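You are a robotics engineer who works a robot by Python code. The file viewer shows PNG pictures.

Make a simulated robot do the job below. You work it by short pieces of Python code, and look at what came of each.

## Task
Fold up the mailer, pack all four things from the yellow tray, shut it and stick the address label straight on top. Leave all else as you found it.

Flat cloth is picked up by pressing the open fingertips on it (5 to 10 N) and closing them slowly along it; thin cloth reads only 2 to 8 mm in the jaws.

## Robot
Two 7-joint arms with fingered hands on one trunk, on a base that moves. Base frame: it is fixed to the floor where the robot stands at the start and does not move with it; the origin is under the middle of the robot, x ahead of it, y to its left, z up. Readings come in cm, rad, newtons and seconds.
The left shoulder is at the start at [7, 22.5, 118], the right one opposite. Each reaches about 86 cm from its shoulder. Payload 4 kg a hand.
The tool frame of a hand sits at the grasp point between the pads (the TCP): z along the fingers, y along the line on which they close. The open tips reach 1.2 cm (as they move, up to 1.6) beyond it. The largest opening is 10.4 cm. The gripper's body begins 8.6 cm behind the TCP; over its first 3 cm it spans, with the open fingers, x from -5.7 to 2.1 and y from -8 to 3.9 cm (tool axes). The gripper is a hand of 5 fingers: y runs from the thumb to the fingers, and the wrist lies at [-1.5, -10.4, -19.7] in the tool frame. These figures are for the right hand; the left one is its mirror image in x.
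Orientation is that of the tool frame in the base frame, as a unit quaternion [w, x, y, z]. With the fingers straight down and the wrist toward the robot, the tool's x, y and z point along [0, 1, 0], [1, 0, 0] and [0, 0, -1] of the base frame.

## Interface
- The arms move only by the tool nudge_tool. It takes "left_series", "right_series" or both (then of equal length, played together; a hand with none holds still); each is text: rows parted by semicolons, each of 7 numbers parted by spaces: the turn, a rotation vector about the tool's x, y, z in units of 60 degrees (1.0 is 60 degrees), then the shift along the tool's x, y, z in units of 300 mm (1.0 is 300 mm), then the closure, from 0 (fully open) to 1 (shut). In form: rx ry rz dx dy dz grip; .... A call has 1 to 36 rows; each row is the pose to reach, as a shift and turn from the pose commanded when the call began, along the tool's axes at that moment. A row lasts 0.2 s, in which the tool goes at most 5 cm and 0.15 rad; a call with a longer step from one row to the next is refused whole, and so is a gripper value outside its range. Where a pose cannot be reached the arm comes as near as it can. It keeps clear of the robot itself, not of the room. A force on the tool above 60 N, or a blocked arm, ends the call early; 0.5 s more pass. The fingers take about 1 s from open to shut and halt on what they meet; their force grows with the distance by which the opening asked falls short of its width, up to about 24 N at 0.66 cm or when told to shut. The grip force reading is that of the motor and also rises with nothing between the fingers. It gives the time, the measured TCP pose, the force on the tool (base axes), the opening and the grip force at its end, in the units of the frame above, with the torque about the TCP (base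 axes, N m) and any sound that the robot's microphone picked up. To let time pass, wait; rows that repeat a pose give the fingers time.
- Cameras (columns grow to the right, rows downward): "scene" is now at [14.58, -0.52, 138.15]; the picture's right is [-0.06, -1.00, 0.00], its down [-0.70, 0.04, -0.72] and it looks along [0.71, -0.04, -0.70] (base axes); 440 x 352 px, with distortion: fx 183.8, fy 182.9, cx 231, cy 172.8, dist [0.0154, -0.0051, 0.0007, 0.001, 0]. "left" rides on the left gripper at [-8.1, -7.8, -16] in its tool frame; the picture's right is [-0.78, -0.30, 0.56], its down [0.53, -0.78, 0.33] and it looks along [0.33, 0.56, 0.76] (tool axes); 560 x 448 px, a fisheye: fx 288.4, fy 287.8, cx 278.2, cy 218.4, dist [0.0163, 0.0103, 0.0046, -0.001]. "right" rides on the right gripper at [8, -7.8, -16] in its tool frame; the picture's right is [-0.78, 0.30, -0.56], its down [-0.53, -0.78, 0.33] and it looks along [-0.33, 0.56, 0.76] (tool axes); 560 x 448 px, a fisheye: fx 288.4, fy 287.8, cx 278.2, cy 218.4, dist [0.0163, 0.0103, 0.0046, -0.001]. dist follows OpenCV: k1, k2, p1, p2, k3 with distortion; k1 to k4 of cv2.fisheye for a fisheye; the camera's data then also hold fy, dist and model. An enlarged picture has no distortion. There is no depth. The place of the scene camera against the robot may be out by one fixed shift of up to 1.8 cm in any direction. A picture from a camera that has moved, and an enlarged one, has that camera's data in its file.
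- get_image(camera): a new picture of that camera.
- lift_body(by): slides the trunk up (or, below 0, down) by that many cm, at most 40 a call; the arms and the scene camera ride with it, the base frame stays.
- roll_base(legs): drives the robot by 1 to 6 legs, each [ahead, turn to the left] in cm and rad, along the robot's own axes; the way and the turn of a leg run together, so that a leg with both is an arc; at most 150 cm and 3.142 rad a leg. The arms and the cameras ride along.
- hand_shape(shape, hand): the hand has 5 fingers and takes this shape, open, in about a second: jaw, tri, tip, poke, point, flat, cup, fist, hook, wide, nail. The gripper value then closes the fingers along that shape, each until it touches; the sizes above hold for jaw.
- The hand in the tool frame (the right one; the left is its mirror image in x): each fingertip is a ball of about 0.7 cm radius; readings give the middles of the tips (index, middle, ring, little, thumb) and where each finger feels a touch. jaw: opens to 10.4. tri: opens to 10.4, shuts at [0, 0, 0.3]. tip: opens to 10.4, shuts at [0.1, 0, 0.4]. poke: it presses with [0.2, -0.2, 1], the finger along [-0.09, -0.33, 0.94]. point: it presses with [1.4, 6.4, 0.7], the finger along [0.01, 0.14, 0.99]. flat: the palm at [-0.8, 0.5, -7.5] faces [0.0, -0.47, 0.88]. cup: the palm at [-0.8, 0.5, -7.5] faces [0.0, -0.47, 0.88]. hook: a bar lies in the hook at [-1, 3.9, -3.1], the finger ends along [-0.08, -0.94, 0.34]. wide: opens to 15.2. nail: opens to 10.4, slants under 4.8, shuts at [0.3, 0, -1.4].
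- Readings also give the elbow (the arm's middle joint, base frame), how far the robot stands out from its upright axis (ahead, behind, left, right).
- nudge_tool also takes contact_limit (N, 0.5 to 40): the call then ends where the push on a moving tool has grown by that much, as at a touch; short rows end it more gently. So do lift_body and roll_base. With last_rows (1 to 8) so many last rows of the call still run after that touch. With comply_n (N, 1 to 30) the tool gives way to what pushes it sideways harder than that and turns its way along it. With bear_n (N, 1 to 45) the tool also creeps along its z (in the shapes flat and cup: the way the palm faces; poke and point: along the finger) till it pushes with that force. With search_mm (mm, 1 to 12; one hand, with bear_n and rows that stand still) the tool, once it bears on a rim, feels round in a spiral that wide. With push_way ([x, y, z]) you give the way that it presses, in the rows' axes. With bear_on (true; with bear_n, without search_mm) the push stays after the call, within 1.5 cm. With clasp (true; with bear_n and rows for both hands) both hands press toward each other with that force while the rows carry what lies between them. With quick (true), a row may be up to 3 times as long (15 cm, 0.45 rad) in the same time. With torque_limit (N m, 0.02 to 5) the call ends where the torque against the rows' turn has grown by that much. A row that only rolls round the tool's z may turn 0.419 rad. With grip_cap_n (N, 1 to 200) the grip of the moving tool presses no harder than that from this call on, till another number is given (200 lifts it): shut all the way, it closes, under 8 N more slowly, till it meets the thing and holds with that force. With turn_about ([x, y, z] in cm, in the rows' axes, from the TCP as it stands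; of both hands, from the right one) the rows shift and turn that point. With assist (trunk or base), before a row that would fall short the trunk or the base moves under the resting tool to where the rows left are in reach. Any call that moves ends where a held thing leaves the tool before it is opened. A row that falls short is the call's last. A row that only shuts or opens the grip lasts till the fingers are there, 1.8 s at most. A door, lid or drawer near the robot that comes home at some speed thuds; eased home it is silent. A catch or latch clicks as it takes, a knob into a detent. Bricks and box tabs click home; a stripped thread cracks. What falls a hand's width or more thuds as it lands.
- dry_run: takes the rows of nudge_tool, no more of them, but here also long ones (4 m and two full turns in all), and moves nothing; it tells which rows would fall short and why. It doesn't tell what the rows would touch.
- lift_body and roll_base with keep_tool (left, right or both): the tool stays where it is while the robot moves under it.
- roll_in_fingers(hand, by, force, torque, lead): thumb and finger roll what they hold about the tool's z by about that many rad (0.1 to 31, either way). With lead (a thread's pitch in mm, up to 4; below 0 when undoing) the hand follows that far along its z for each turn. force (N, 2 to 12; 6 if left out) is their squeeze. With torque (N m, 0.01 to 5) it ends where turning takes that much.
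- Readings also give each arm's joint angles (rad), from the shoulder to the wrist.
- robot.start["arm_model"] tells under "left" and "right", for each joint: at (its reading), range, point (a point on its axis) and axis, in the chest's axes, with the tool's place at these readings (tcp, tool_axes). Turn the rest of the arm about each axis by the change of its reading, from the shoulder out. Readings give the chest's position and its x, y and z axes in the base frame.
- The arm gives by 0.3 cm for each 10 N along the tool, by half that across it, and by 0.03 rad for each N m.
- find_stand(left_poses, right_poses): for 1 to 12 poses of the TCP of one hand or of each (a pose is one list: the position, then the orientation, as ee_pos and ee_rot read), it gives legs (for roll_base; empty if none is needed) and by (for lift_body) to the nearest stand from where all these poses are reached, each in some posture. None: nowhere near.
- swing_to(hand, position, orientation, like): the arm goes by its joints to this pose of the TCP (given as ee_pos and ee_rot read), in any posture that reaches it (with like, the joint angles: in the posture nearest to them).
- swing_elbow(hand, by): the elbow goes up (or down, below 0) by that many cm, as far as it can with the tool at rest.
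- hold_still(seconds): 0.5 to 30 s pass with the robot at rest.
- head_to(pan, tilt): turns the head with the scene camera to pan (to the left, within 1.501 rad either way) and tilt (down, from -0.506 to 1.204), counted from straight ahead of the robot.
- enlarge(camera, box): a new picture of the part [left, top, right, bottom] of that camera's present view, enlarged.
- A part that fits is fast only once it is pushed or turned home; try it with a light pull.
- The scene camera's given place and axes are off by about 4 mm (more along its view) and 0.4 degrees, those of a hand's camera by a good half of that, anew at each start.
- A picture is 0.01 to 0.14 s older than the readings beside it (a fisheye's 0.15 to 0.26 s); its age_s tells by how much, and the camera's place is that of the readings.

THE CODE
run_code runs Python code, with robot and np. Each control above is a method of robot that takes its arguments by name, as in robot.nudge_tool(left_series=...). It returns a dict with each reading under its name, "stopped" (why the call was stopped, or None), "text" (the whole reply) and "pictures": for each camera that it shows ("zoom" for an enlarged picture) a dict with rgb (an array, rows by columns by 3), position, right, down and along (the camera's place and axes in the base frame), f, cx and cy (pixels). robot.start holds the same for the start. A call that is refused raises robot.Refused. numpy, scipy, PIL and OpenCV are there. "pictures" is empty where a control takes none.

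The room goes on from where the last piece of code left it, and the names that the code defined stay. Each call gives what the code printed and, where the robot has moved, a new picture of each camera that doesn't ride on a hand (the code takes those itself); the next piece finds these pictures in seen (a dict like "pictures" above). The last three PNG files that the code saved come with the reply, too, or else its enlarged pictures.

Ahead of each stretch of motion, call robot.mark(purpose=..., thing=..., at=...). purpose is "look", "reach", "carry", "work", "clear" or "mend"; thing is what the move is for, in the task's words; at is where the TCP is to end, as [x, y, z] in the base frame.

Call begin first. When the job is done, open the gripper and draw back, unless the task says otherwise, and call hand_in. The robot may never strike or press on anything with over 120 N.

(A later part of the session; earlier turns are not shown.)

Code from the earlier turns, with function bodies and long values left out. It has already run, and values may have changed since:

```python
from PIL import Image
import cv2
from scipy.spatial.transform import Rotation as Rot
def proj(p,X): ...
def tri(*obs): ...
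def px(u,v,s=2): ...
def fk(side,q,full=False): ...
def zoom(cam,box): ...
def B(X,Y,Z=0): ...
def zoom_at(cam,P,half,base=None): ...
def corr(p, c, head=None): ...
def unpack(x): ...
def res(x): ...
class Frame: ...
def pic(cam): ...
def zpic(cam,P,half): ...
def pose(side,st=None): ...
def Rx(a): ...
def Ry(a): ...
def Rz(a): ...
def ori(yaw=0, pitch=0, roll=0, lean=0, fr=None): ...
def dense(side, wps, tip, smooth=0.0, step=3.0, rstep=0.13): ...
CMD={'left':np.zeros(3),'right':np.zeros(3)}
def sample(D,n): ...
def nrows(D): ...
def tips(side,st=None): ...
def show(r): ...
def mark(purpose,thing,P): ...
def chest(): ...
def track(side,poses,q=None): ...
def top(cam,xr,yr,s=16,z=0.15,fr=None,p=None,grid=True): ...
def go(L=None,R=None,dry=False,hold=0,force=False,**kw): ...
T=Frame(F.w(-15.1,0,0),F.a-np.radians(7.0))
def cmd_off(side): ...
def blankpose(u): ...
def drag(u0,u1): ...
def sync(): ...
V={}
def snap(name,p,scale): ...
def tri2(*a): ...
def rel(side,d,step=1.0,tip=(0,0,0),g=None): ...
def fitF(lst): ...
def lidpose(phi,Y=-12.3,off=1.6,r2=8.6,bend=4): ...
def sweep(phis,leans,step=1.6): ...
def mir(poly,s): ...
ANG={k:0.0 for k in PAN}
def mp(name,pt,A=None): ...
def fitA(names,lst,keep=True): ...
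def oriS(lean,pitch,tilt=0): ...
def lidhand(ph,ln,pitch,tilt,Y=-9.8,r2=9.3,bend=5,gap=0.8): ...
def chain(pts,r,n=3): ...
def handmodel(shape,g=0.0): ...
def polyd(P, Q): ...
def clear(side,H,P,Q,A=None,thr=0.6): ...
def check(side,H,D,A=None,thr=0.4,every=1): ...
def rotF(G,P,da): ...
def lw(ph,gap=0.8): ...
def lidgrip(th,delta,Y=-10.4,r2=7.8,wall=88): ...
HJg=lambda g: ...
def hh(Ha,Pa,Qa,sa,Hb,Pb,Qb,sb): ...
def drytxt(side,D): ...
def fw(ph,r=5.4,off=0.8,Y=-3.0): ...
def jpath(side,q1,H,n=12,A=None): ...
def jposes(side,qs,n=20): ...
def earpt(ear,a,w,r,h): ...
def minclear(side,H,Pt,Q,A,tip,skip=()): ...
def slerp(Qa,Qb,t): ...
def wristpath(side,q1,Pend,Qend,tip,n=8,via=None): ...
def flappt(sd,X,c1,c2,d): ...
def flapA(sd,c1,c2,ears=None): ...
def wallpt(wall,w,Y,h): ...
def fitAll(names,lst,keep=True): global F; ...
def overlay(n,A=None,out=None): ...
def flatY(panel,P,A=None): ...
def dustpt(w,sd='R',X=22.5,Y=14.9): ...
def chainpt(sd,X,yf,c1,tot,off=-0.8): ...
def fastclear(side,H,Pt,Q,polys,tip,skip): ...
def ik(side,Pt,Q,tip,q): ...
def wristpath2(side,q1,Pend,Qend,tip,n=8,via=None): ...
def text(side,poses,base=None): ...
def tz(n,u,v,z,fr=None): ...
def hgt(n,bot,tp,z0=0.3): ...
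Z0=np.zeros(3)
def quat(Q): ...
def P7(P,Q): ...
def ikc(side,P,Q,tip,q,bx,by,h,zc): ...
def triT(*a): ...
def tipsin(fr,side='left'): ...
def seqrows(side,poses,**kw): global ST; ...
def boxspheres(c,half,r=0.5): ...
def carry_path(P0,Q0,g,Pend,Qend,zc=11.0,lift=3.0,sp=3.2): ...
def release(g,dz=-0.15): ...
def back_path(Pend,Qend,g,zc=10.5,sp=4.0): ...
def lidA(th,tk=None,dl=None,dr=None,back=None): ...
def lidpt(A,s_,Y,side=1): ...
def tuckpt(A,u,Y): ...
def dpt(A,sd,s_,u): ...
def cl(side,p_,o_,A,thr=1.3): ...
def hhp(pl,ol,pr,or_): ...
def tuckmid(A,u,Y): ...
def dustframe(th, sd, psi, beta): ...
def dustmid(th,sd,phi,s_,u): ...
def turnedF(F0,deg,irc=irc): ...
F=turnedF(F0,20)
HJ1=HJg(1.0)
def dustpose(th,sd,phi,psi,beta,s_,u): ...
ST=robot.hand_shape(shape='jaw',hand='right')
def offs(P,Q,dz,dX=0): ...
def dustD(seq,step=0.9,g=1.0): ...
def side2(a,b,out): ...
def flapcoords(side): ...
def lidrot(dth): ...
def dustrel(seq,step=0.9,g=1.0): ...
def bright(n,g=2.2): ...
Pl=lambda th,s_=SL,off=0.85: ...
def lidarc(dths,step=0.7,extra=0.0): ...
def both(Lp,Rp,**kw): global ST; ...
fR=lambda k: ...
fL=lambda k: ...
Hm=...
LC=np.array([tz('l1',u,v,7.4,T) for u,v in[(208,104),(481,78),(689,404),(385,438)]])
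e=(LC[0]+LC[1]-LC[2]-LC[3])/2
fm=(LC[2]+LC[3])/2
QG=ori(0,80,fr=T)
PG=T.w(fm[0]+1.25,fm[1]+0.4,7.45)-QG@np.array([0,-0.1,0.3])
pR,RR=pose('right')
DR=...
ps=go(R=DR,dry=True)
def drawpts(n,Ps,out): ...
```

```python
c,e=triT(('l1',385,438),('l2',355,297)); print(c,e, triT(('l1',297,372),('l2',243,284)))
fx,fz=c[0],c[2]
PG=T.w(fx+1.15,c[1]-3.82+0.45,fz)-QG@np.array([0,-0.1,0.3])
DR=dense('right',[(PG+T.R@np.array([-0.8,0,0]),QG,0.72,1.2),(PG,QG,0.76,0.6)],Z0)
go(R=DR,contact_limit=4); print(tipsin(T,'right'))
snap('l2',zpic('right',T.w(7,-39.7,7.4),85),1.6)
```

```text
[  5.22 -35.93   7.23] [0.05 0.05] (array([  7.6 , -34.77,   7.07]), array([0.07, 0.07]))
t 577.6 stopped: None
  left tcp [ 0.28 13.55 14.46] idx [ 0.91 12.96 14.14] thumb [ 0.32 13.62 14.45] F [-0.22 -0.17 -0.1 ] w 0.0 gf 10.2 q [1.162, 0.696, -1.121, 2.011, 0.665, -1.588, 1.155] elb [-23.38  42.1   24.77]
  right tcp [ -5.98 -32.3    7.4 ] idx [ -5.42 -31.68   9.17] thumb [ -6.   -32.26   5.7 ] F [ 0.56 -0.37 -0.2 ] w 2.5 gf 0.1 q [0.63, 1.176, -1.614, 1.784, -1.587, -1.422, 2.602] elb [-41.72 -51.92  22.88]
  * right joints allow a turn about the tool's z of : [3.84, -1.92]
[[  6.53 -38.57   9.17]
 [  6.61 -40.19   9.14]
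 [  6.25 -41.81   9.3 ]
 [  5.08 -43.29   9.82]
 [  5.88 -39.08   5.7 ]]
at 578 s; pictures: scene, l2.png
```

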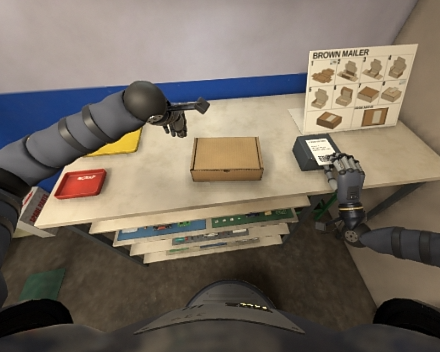

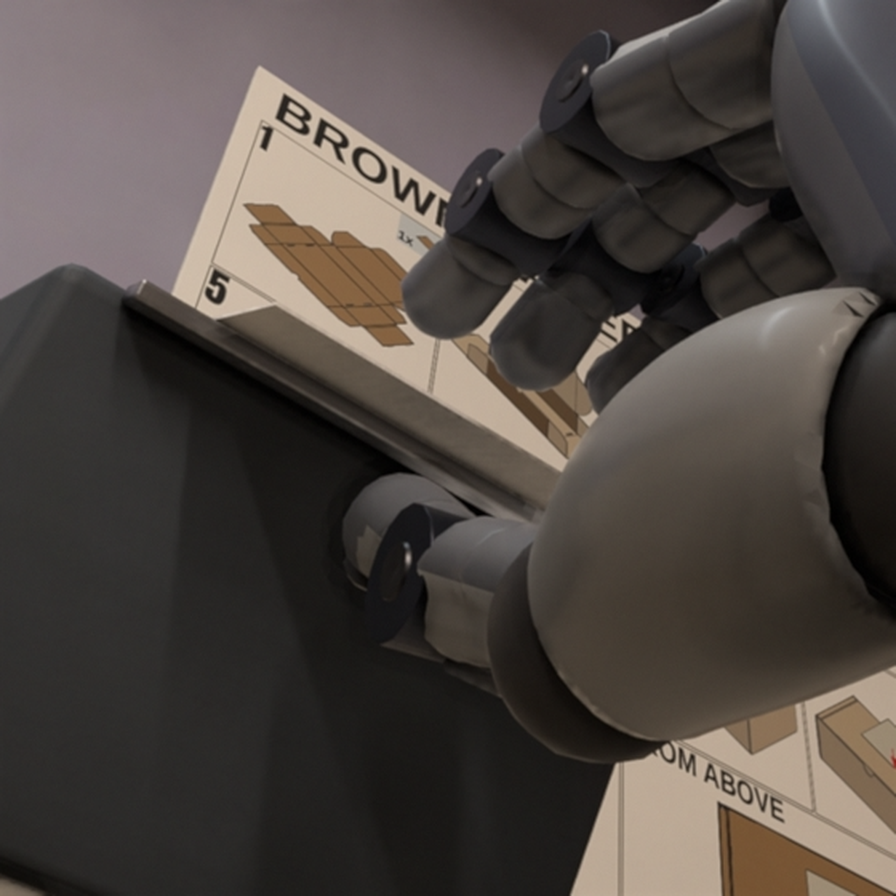

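```python
p,R_=pose('right'); CMD['right']=np.zeros(3)
P1=p+T.R@np.array([0.42,-0.1,-0.12])
seqrows('right',[(p+(P1-p)*0.6,R_,0.80),(P1,R_,0.86),(P1,R_,1.0),(P1,R_,1.0),(P1,R_,1.0),(P1,R_,1.0)],grip_cap_n=12)
print(tipsin(T,'right')); print(np.array(ST['right_fingertips']))
snap('l2',zpic('right',T.w(7,-39.7,7.4),85),1.6)
snap('l1',zpic('scene',T.w(10,-39.7,7),32),2); drawpts('l1',[T.w(*c) for c in LC],'l1')
```

```text
t 580.0 stopped: None
  left tcp [ 0.27 13.57 14.46] idx [ 0.9  12.98 14.14] thumb [ 0.31 13.64 14.45] F [0.43 0.25 0.5 ] w 0.0 gf 10.1 q [1.162, 0.696, -1.121, 2.011, 0.665, -1.588, 1.155] elb [-23.38  42.1   24.77]
  right tcp [ -5.56 -32.65   7.6 ] idx [ -5.15 -31.95   8.11] thumb [ -5.3  -32.64   7.08] F [0.73 0.21 1.8 ] w 0.02 gf 12.2 q [0.634, 1.173, -1.611, 1.773, -1.588, -1.417, 2.606] elb [-41.7  -51.82  22.72]
  * left_mean force : [0.21, -0.02, -0.17]
  * right_mean force : [-0.24, 0.48, 1.62]
  * right_touch : [[0.56, 0.06, 0.59], [-1.09, 0.06, 0.53], [-2.77, 0.05, 0.14], [-4.08, -0.25, -1.11], [-0.07, 0.05, 0.28]]
  * right joints allow a turn about the tool's z of : [3.84, -1.92]
[[  6.77 -38.86   8.11]
 [  6.73 -40.66   8.16]
 [  6.37 -42.31   8.17]
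 [  5.21 -43.9    8.11]
 [  6.54 -39.53   7.08]]
[[ 0.66  0.59  0.39]
 [-1.14  0.63  0.36]
 [-2.79  0.57  0.02]
 [-4.39  0.32 -1.1 ]
 [-0.01 -0.47  0.34]]
at 580 s; pictures: scene, l2.png, l1.png
```

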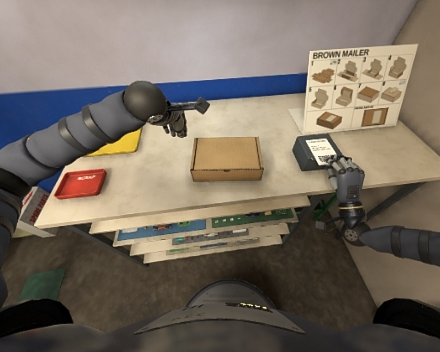

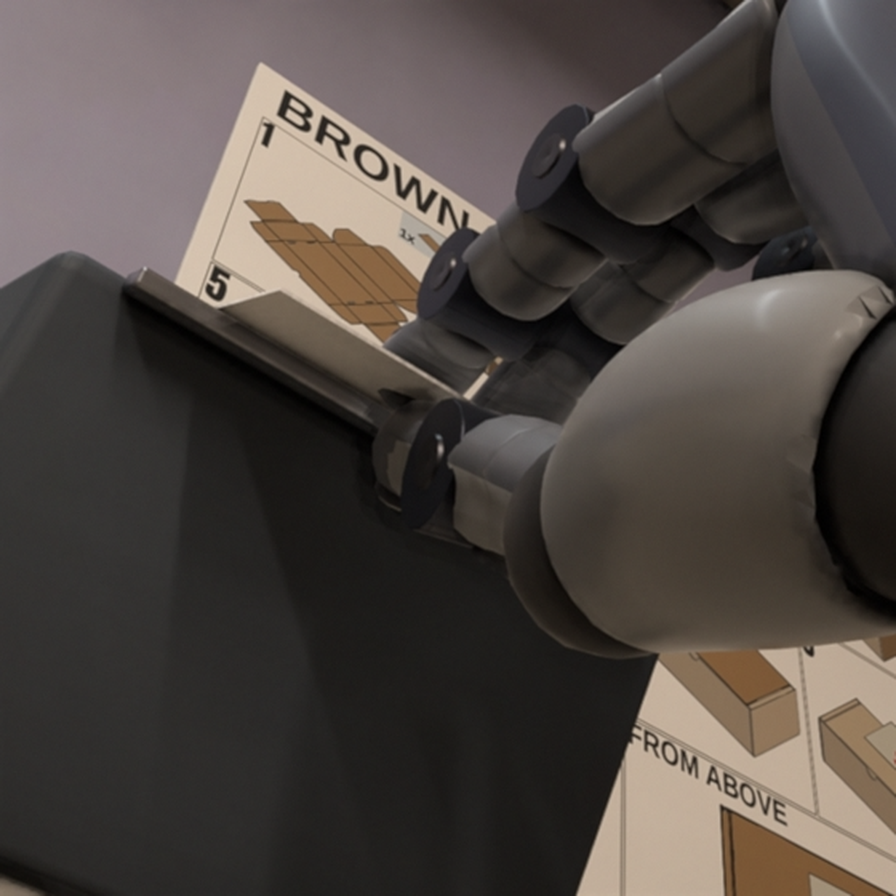

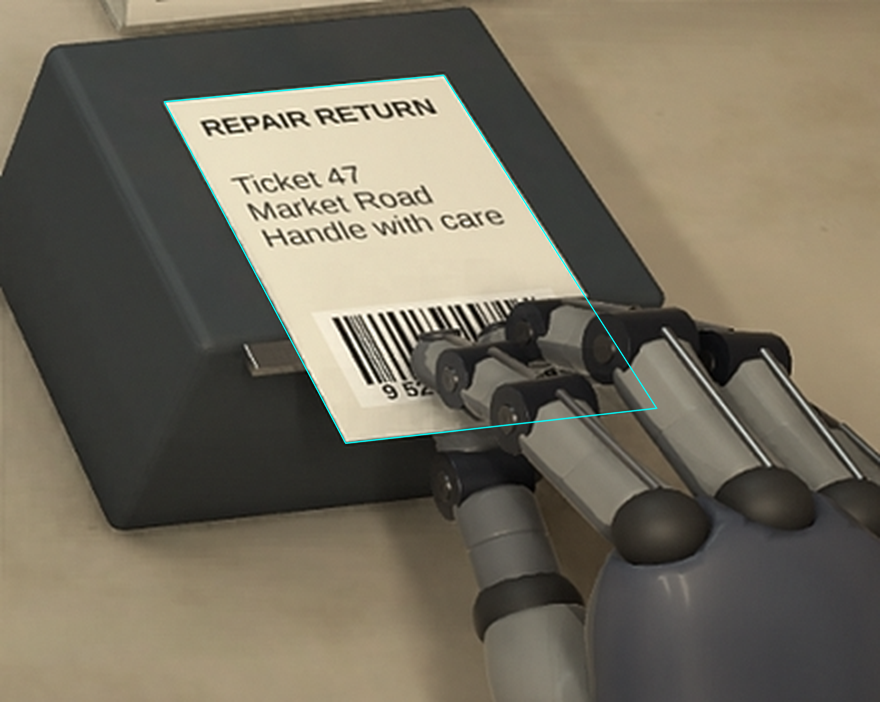

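```python
p,R_=pose('right'); CMD['right']=np.zeros(3)
D=dense('right',[(p+T.R@np.array([-0.3,0,1.5]),None,1.0,0.5),(p+T.R@np.array([-1.0,0.5,5.0]),None,1.0,1.2)],Z0)
mark('carry','address label',F.w(-4.6,-1.6,9))
go(R=D,contact_limit=9)
snap('l2',zpic('right',T.w(8,-39.2,12),95),1.6)
snap('l1',zpic('scene',T.w(10,-39.2,11),34),2)
```

```text
t 582.7 stopped: None
  left tcp [ 0.27 13.55 14.46] idx [ 0.9  12.96 14.14] thumb [ 0.31 13.62 14.45] F [-0.6   0.07 -0.3 ] w 0.0 gf 10.4 q [1.162, 0.696, -1.121, 2.011, 0.665, -1.588, 1.155] elb [-23.38  42.1   24.77]
  right tcp [ -6.44 -32.44  12.34] idx [ -6.03 -31.74  12.86] thumb [ -6.19 -32.43  11.82] F [0.35 0.36 0.9 ] w 0.02 gf 12.2 q [0.66, 1.283, -1.574, 1.946, -1.552, -1.361, 2.546] elb [-43.76 -52.89  25.73]
  * right_touch : [[0.65, 0.14, 0.44], [-1.02, 0.04, 0.41], None, None, [0.05, 0.11, 0.36]]
  * right joints allow a turn about the tool's z of : [3.665, -1.745]
at 583 s; pictures: scene, l2.png, l1.png
```

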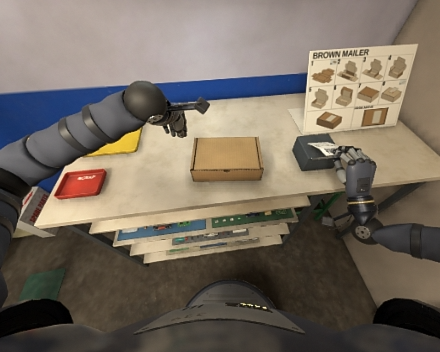

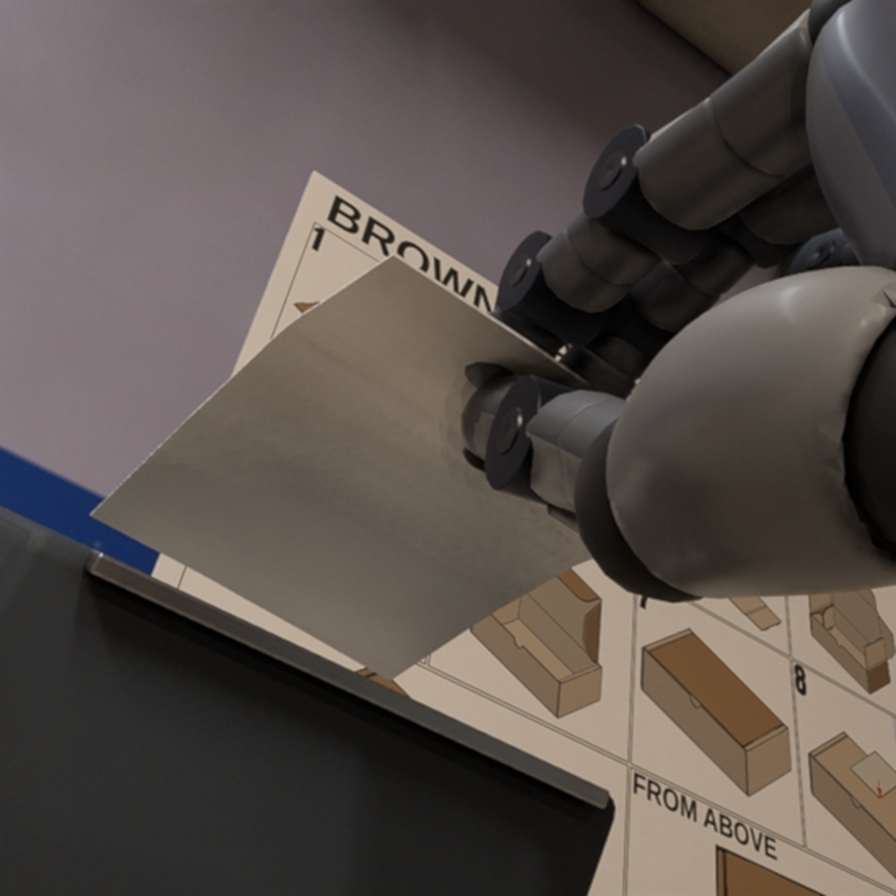

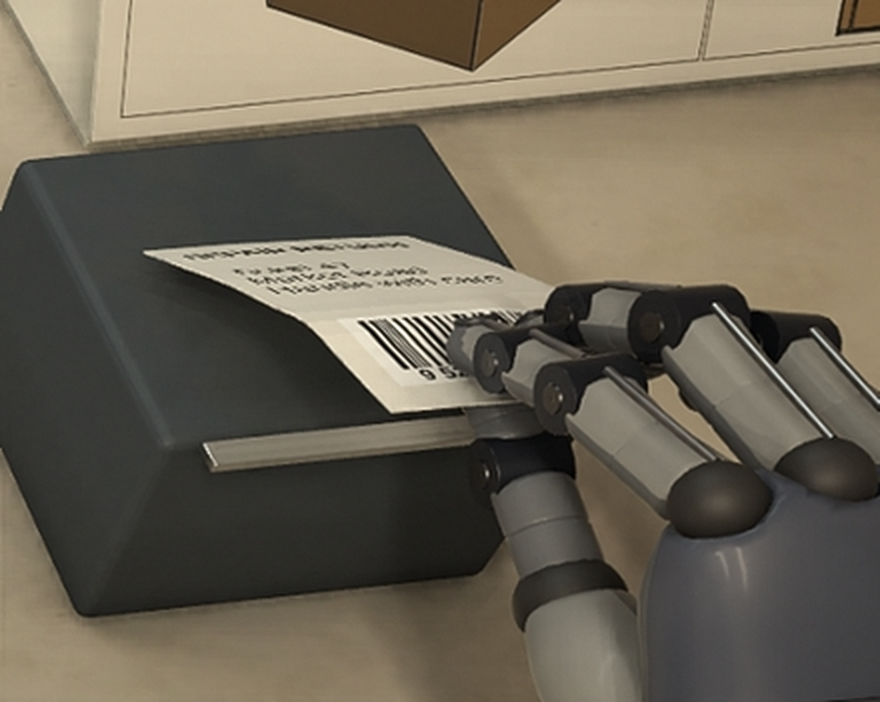

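```python
for nm,a,b in[('farL',(143,251),(90,515)),('farR',(416,236),(392,680)),('frontL',(391,413),(394,256)),('kink',(305,320),(281,333))]:
    print(nm,triT(('l1',*a),('l2',*b)))
```

```text
farL (array([ 14.63, -35.5 ,   7.97]), array([0.02, 0.02]))
farR (array([ 14.48, -43.18,   7.63]), array([0.09, 0.09]))
frontL (array([  4.4 , -35.68,  12.63]), array([0.02, 0.02]))
kink (array([  8.28, -35.7 ,  11.7 ]), array([0.01, 0.01]))
at 583 s; pictures: none, as the robot has not moved
```

```python
p,R_=pose('right'); CMD['right']=np.zeros(3); print(T.b(p))
Rrel=F.R@Rx(-2.0)@T.R.T@R_
print(np.round(Rx(-2.0)@[0,-1,0],3))
PH=F.w(-3.25,-1.75,13.0)
D=dense('right',[(p+T.R@np.array([1.0,6,2.0]),None,1.0,2.5),(F.w(-3.4,-8,14.3),Rrel,1.0,3.0),(PH,Rrel,1.0,1.8)],Z0,smooth=0.4)
check('right',HJ1,D,thr=1.0); ps=go(R=D,dry=True)
pl,Rl=pose('left'); print(min(hh(HJ1,pl,Rl,'left',HJ1,b[0],b[1],'right') for b in ps['right']))
```

```text
[  5.43 -39.21  12.34]
[ 0.   -1.    0.04]
14 rows: every row is in reach
  end right q [ 0.52  0.38 -1.34  1.82 -1.47 -1.31  1.66] elb [-34.06 -32.87   7.55] wr [-24.47  -3.36   6.1 ] maxerr 3.8428474007872526e-14
(11.7, 'cam', 'palm')
at 583 s; pictures: scene
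```

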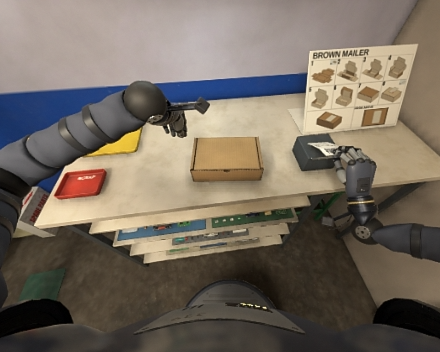

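```python
go(R=D,hold=2)
snap('l1',zpic('scene',F.w(0,-1,8),42),2); overlay('l1',None,'l1o')
snap('l3',zpic('left',F.w(1,-2,9),80),1.6)
snap('l2',zpic('right',F.w(1,-2,9),95),1.6)
Image.open('l1.png').save('l1.png'); Image.open('l2.png').save('l2.png'); Image.open('l3.png').save('l3.png')
```

```text
t 586.0 stopped: None
  left tcp [ 0.28 13.55 14.45] idx [ 0.91 12.96 14.13] thumb [ 0.32 13.62 14.44] F [-0.74 -0.31  0.1 ] w 0.0 gf 10.2 q [1.161, 0.696, -1.122, 2.011, 0.663, -1.587, 1.155] elb [-23.38  42.1   24.77]
  right tcp [-3.27 -1.42 13.27] idx [-2.78 -0.74 13.76] thumb [-3.08 -1.46 12.78] F [ 0.05  0.4  -0.7 ] w 0.02 gf 12.2 q [0.691, 0.396, -1.539, 1.826, -1.351, -1.482, 1.679] elb [-29.94 -33.31  10.69]
  * left_mean force : [-0.15, 0.0, 0.56]
  * right_mean force : [0.07, 0.14, -0.05]
  * right_touch : [[0.56, 0.11, 0.4], [-1.02, 0.13, 0.45], None, None, [0.04, 0.15, 0.31]]
  * right joints allow a turn about the tool's z of : [1.745, -3.665]
at 586 s; pictures: scene, l1.png, l2.png, l3.png
```

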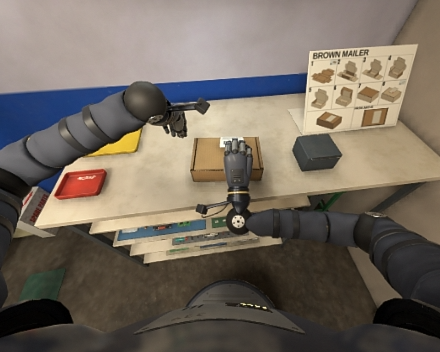

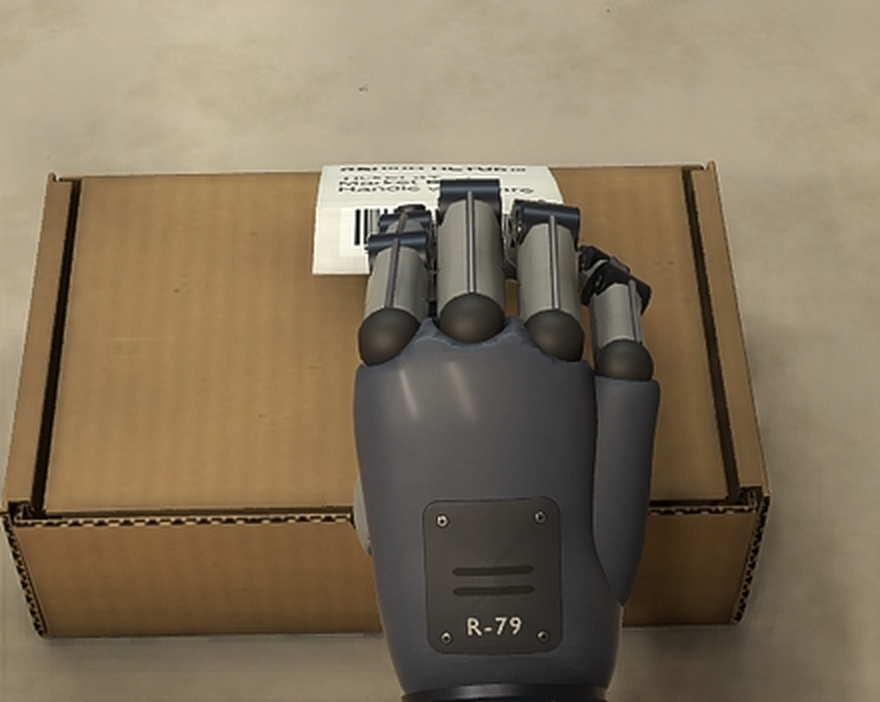

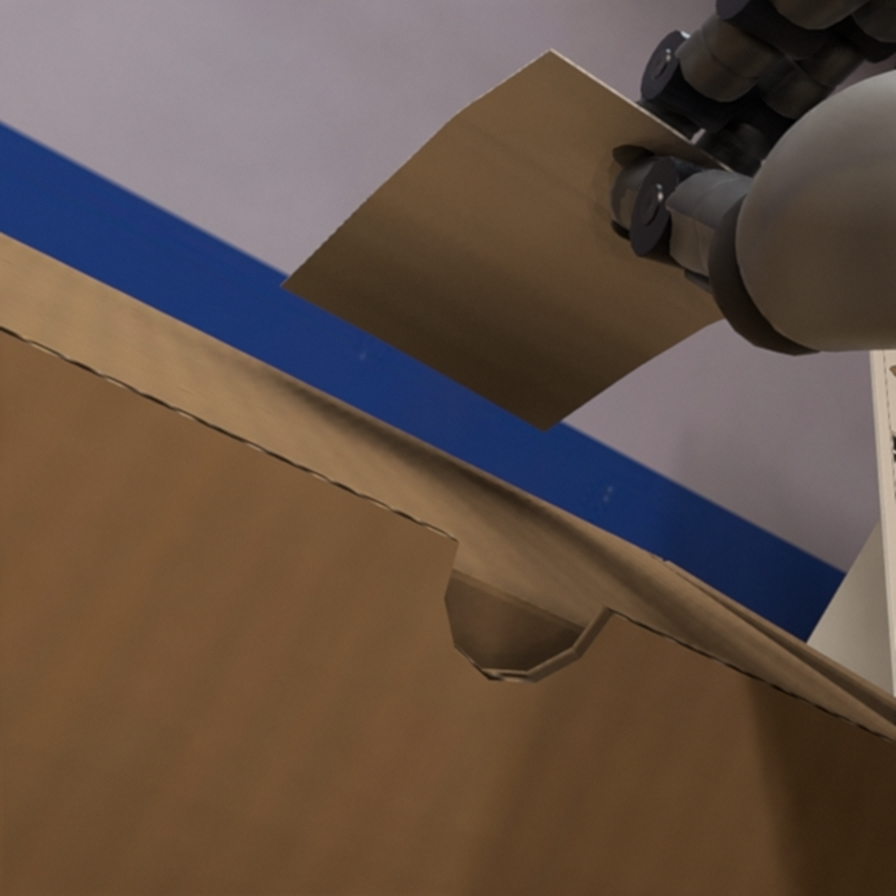

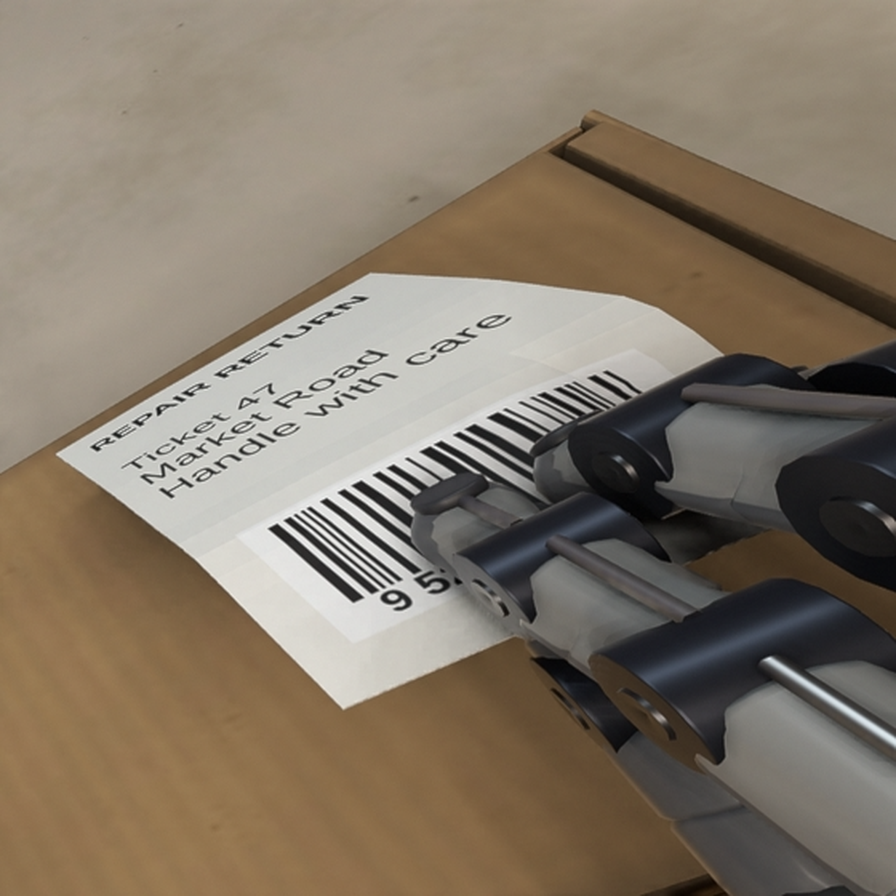

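```python
fitAll([],[('l1',712,162,'back',(14.25,-11.4)),('l1',51,174,'back',(14.25,11.4)),('l1',47,637,'floor',(-7.65,11.3)),('l1',733,624,'floor',(-7.65,-11.3)),('l1',15,522,'front',(-14.25,11.25)),('l1',756,508,'front',(-14.25,-11.25)),('l3',590,113,'back',(14.25,-11.4))])
def triF(*a):
    X,e=tri(*[(V[n][0],*px(u,v,V[n][1])) for n,u,v in a]); return F.b(X).round(2),np.round(e,2)
for nm,a,b,c in[('farL',(323,166),(282,286),(56,453)),('farR',(548,165),(546,430),(370,273)),('frontL',(312,274),(552,49),(342,709))]:
    print(nm,triF(('l1',*a),('l2',*b),('l3',*c)),triF(('l2',*b),('l3',*c))[0],triF(('l1',*a),('l2',*b))[0])
print('lid rear edge in l3',tz('l3',0,475,7.0,F),tz('l3',545,150,7.0,F),' in l1',tz('l1',82,180,7.0,F),tz('l1',682,168,7.0,F))
print('lid right edge in l3',tz('l3',550,153,7.0,F),tz('l3',890,340,6.9,F))
```

```text
shift [-0.06 -0.07 -0.41] T [15.45 -7.77  0.  ] -6.93 {} res [-3. -1. 10. -5.  3.  1. -2.  4.  1.  1.  3.  4. -4.  5.]
farL (array([5.93, 2.03, 8.52]), array([0.1 , 0.12, 0.08])) [6.   1.98 8.52] [5.78 2.01 8.54]
farR (array([ 5.92, -5.59,  8.39]), array([0.04, 0.11, 0.08])) [ 5.95 -5.62  8.39] [ 5.82 -5.6   8.42]
frontL (array([-4.21,  1.96, 13.45]), array([0.09, 0.13, 0.07])) [-4.18  1.91 13.46] [-4.29  1.95 13.46]
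lid rear edge in l3 [7.4  3.36 7.  ] [  7.42 -10.35   7.  ]  in l1 [ 6.98 10.59  7.  ] [  7.21 -10.4    7.  ]
lid right edge in l3 [  7.27 -10.34   7.  ] [ -0.17 -10.11   6.9 ]
at 586 s; pictures: none, as the robot has not moved
```

```python
pR,RR=pose('right'); pL,RL=pose('left')
for s in CMD: CMD[s]=np.zeros(3)
tpl=np.array([0,0.05,0.33]); c0=F.b(pR+RR@tpl); print(c0)
pit=lambda d: F.R@Rot.from_rotvec([0,np.radians(d),0]).as_matrix()@F.R.T@RR
print((F.R.T@pit(18))[:,2])
wR=[(F.w(c0+[-0.05,0,-1.45]),RR,1.0,0.6),(F.w(c0+[-0.35,0,-2.5]),pit(6),1.0,0.5),(F.w(c0+[-0.58,0,-3.4]),pit(12),1.0,0.5),(F.w(c0+[-0.72,0,-4.15]),pit(18),1.0,0.4)]
DR=dense('right',wR,tpl,rstep=0.06)
QL2=ori(0,-3)
DL=dense('left',[(F.w(3.0,6,14.5),slerp(RL,QL2,0.6),1.0,2.0),(F.w(3.6,-1.5,13),QL2,1.0,2.0),(F.w(3.4,-2.5,10.0),QL2,1.0,1.2)],Z0,smooth=0.3)
ps=go(L=DL,R=DR,dry=True)
print(min(hh(HJ1,a[0],a[1],'left',HJ1,b[0],b[1],'right') for a,b in zip(ps['left'],ps['right'])))
ANG.update(lidA(91.4,tk=84,dl=88,dr=88)); print(clear('right',HJ1,*ps['right'][-1][:2],None,1.2))
for a,b in list(zip(ps['left'],ps['right']))[::2]: print(F.b(a[0]).round(1),F.b(b[0]).round(1))
```

```text
[-2.87 -1.37 13.26]
[ 0.88 -0.   -0.47]
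12 rows: every row is in reach
  end left q [ 1.33  0.23 -1.39  1.52  0.76 -1.5   1.26] elb [-16.95  27.9   27.23] wr [-5.99 -1.01 30.25] maxerr 3.9475415597591883e-14
  end right q [ 0.45  0.37 -1.26  1.95 -1.14 -1.27  1.44] elb [-35.29 -32.73   6.66] wr [-26.2   -3.14   9.31] maxerr 3.268678348293622e-14
(4.1, 'thumb', 'mid')
[('thumb', 'lid', 1.0)]
[ 0.6 12.7 14.5] [-3.2 -1.4 13. ]
[ 1.9  9.1 14.5] [-3.2 -1.4 12.1]
[ 3.   5.5 14.4] [-3.4 -1.4 11.4]
[ 3.3  1.8 13.7] [-3.6 -1.4 10.6]
[ 3.6 -1.5 12.7] [-3.8 -1.4  9.9]
[ 3.4 -2.3 10.5] [-3.9 -1.4  9.4]
at 586 s; pictures: scene
```

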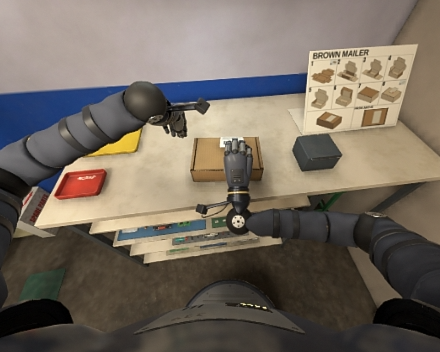

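```python
go(L=DL,R=DR,contact_limit=6,hold=1)
snap('l3',zpic('left',F.w(1.5,-2,7),105),1.6)
snap('l2',zpic('right',F.w(0,-1,8),85),1.6)
tgt=[F.w(5.9,2.0,7.0),F.w(5.9,-5.62,7.0),F.w(-5.6,-5.62,6.72),F.w(-5.6,2.0,6.72)]
drawpts('l3',tgt,'l3o'); drawpts('l2',tgt,'l2o'); Image.open('l3.png').save('l3.png')
```

```text
t 594.1 stopped: None
  left tcp [ 3.57 -2.26 10.22] idx [ 4.13 -2.87  9.82] thumb [ 3.61 -2.19 10.21] F [ 0.01 -0.81 -0.7 ] w 0.0 gf 9.7 q [1.223, 0.213, -1.237, 1.527, 0.654, -1.573, 1.166] elb [-17.9   27.2   24.03]
  right tcp [-4.01 -1.54  8.98] idx [-3.39 -0.86  9.3 ] thumb [-3.93 -1.43  8.39] F [-0.18  0.22  0.9 ] w 0.02 gf 11.5 q [0.642, 0.412, -1.478, 1.946, -1.051, -1.449, 1.541] elb [-30.71 -33.93   9.94]
  * right_touch : [[0.62, 0.23, 0.32], [-1.02, 0.15, 0.39], None, None, [0.01, 0.09, 0.31]]
  * left joints allow a turn about the tool's z of : [2.269, -1.571]
  * right joints allow a turn about the tool's z of : [1.396, -3.142]
at 594 s; pictures: scene, l3o.png, l2o.png, l3.png
```

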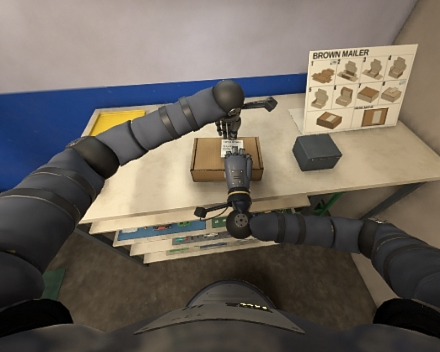

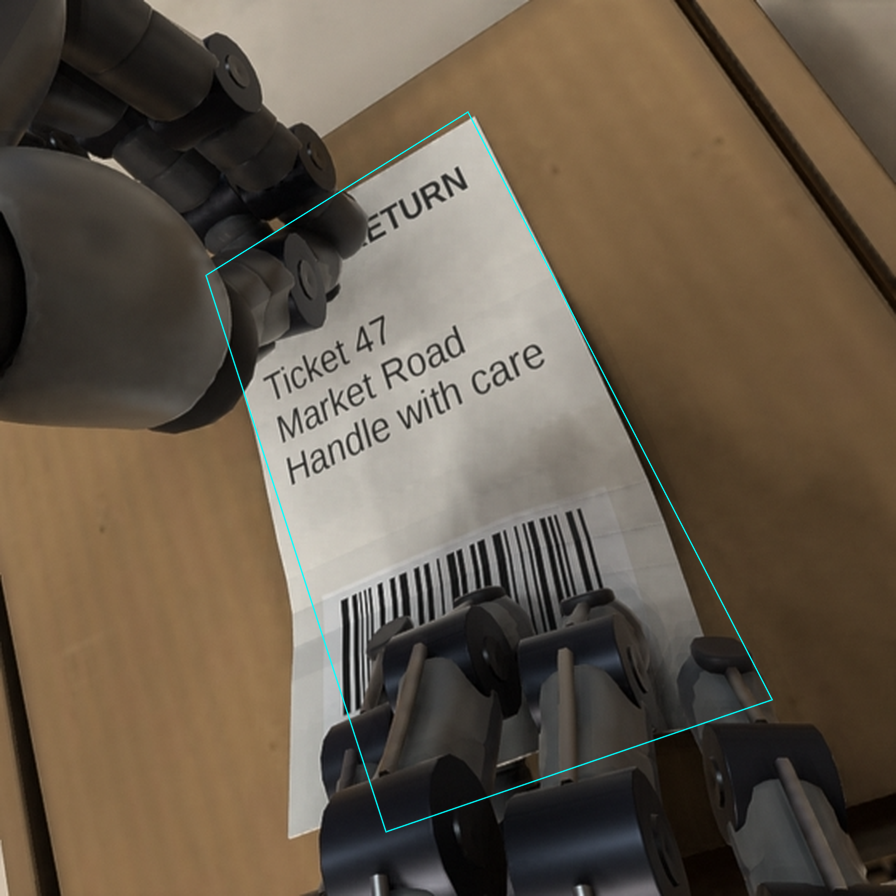

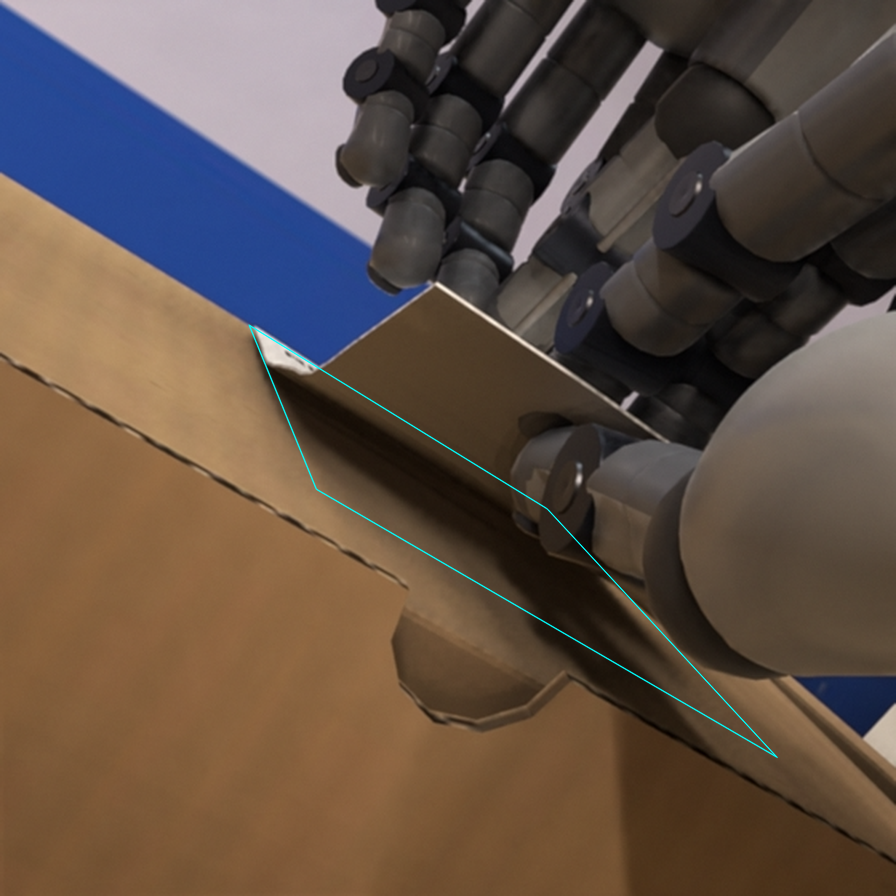

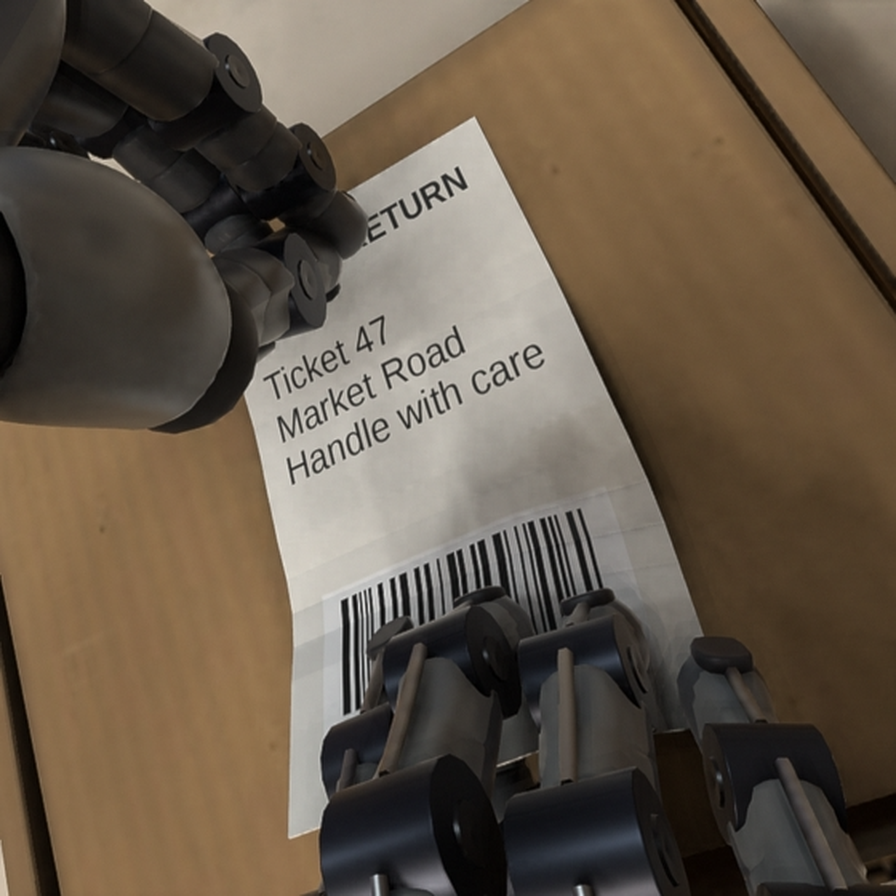

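```python
for s in CMD: CMD[s]=np.zeros(3)
mark('work','press the address label on',pose('left')[0]+[0,0,-2.1])
p,R_=pose('left')
go(L=dense('left',[(p+[0,0,-1.5],None,None,0.8),(p+[0,0,-2.45],None,None,0.25)],Z0),contact_limit=11,hold=2)
print(tipsin(F,'left'))
snap('l3',zpic('left',F.w(1.5,-2,7),105),1.6); drawpts('l3',tgt,'l3o')
snap('l2',zpic('right',F.w(0,-1,8),85),1.6)
```

```text
t 596.2 stopped: None
  left tcp [ 3.69 -2.24  8.3 ] idx [ 4.15 -2.8   7.9 ] thumb [ 3.73 -2.09  8.29] F [ 1.31  1.76 10.9 ] w 0.0 gf 9.9 q [1.189, 0.215, -1.253, 1.518, 0.618, -1.536, 1.176] elb [-18.25  27.6   22.97]
  right tcp [-4.05 -1.53  9.  ] idx [-3.43 -0.86  9.32] thumb [-3.97 -1.43  8.41] F [-0.13 -0.29  1.1 ] w 0.02 gf 11.9 q [0.642, 0.412, -1.48, 1.944, -1.051, -1.449, 1.541] elb [-30.94 -33.97   9.91]
  * left_mean force : [1.41, 1.35, 10.35]
  * right_mean force : [0.58, 0.03, -0.1]
  * right_touch : [[0.59, 0.14, 0.37], [-0.96, 0.08, 0.36], None, None, [-0.02, 0.11, 0.29]]
  * left joints allow a turn about the tool's z of : [2.094, -1.571]
[[ 4.15 -2.8   7.9 ]
 [ 4.24 -1.18  7.86]
 [ 4.16  0.48  8.26]
 [ 4.26  2.06  9.46]
 [ 3.73 -2.09  8.29]]
at 596 s; pictures: scene, l3.png, l3o.png, l2.png
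```

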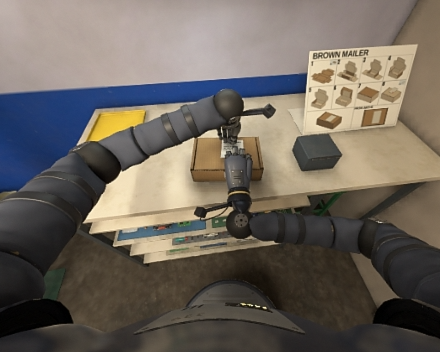

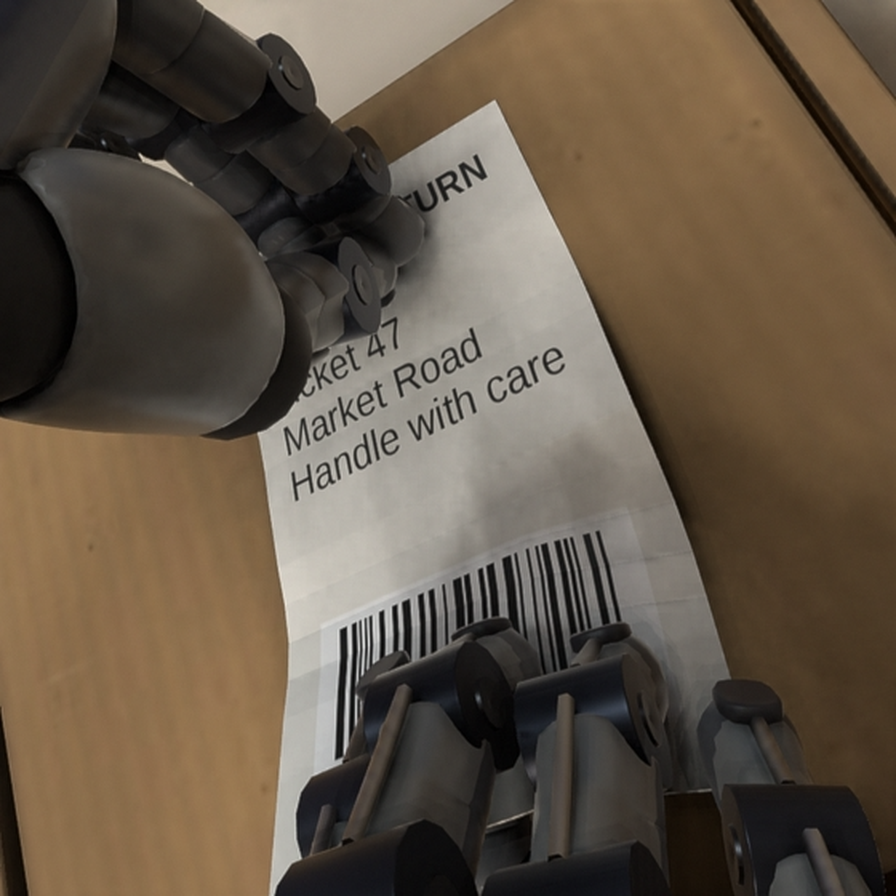

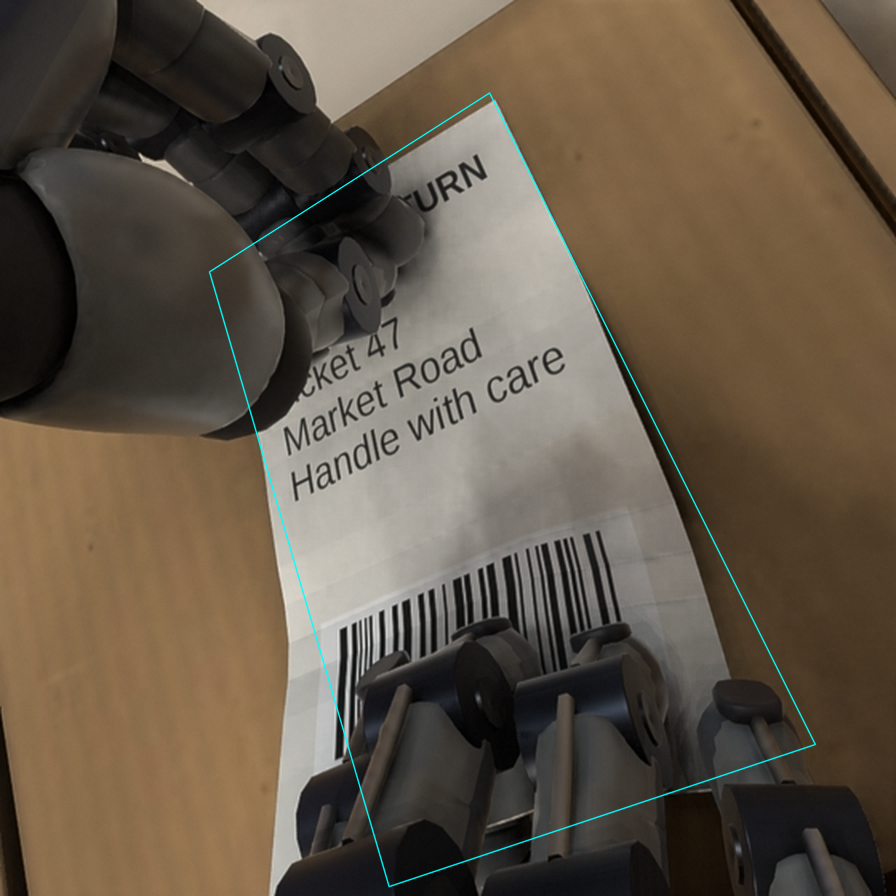

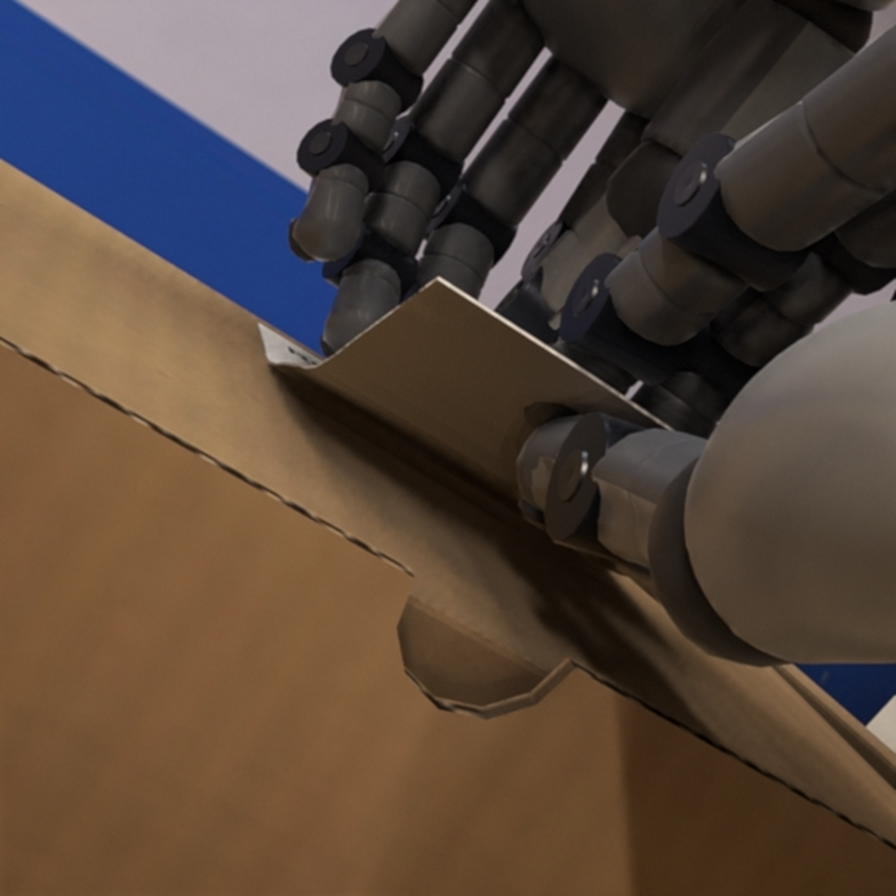

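```python
p,R_=pose('right'); CMD['right']=np.zeros(3)
rows=[(0.0,0,0.91),(0.25,0,0.87),(0.55,-0.3,0.85),(0.6,-1.2,0.85),(0.6,-2.6,0.85),(0.6,-4.4,0.85),(0.6,-5.6,0.85)]
mark('clear','address label',p+R_@np.array([0,0.6,-5.6]))
seqrows('right',[(p+R_@np.array([0,y,z]),R_,g) for y,z,g in rows])
snap('l3',zpic('left',F.w(0.5,-2,7),115),1.6); drawpts('l3',tgt,'l3o')
snap('l2',zpic('right',F.w(0,-1,8),75),1.6)
```

```text
t 599.5 stopped: None
  left tcp [ 3.43 -2.41  8.19] idx [ 3.81 -2.97  7.7 ] thumb [ 3.35 -2.2   8.07] F [-1.2  -0.77  9.  ] w 0.0 gf 10.3 q [1.185, 0.213, -1.253, 1.518, 0.62, -1.534, 1.175] elb [-18.25  27.6   22.97]
  right tcp [-8.81 -1.42 12.13] idx [-7.79 -0.77 13.28] thumb [-9.22 -1.45 10.62] F [-0.2   0.02  0.2 ] w 1.63 gf 0.1 q [0.609, 0.417, -1.504, 2.117, -1.086, -1.546, 1.407] elb [-31.68 -34.03   9.3 ]
  * right_touch : [None, None, None, None, [-0.04, -0.83, 0.15]]
  * right joints allow a turn about the tool's z of : [1.396, -3.665]
at 600 s; pictures: scene, l3.png, l3o.png, l2.png
```

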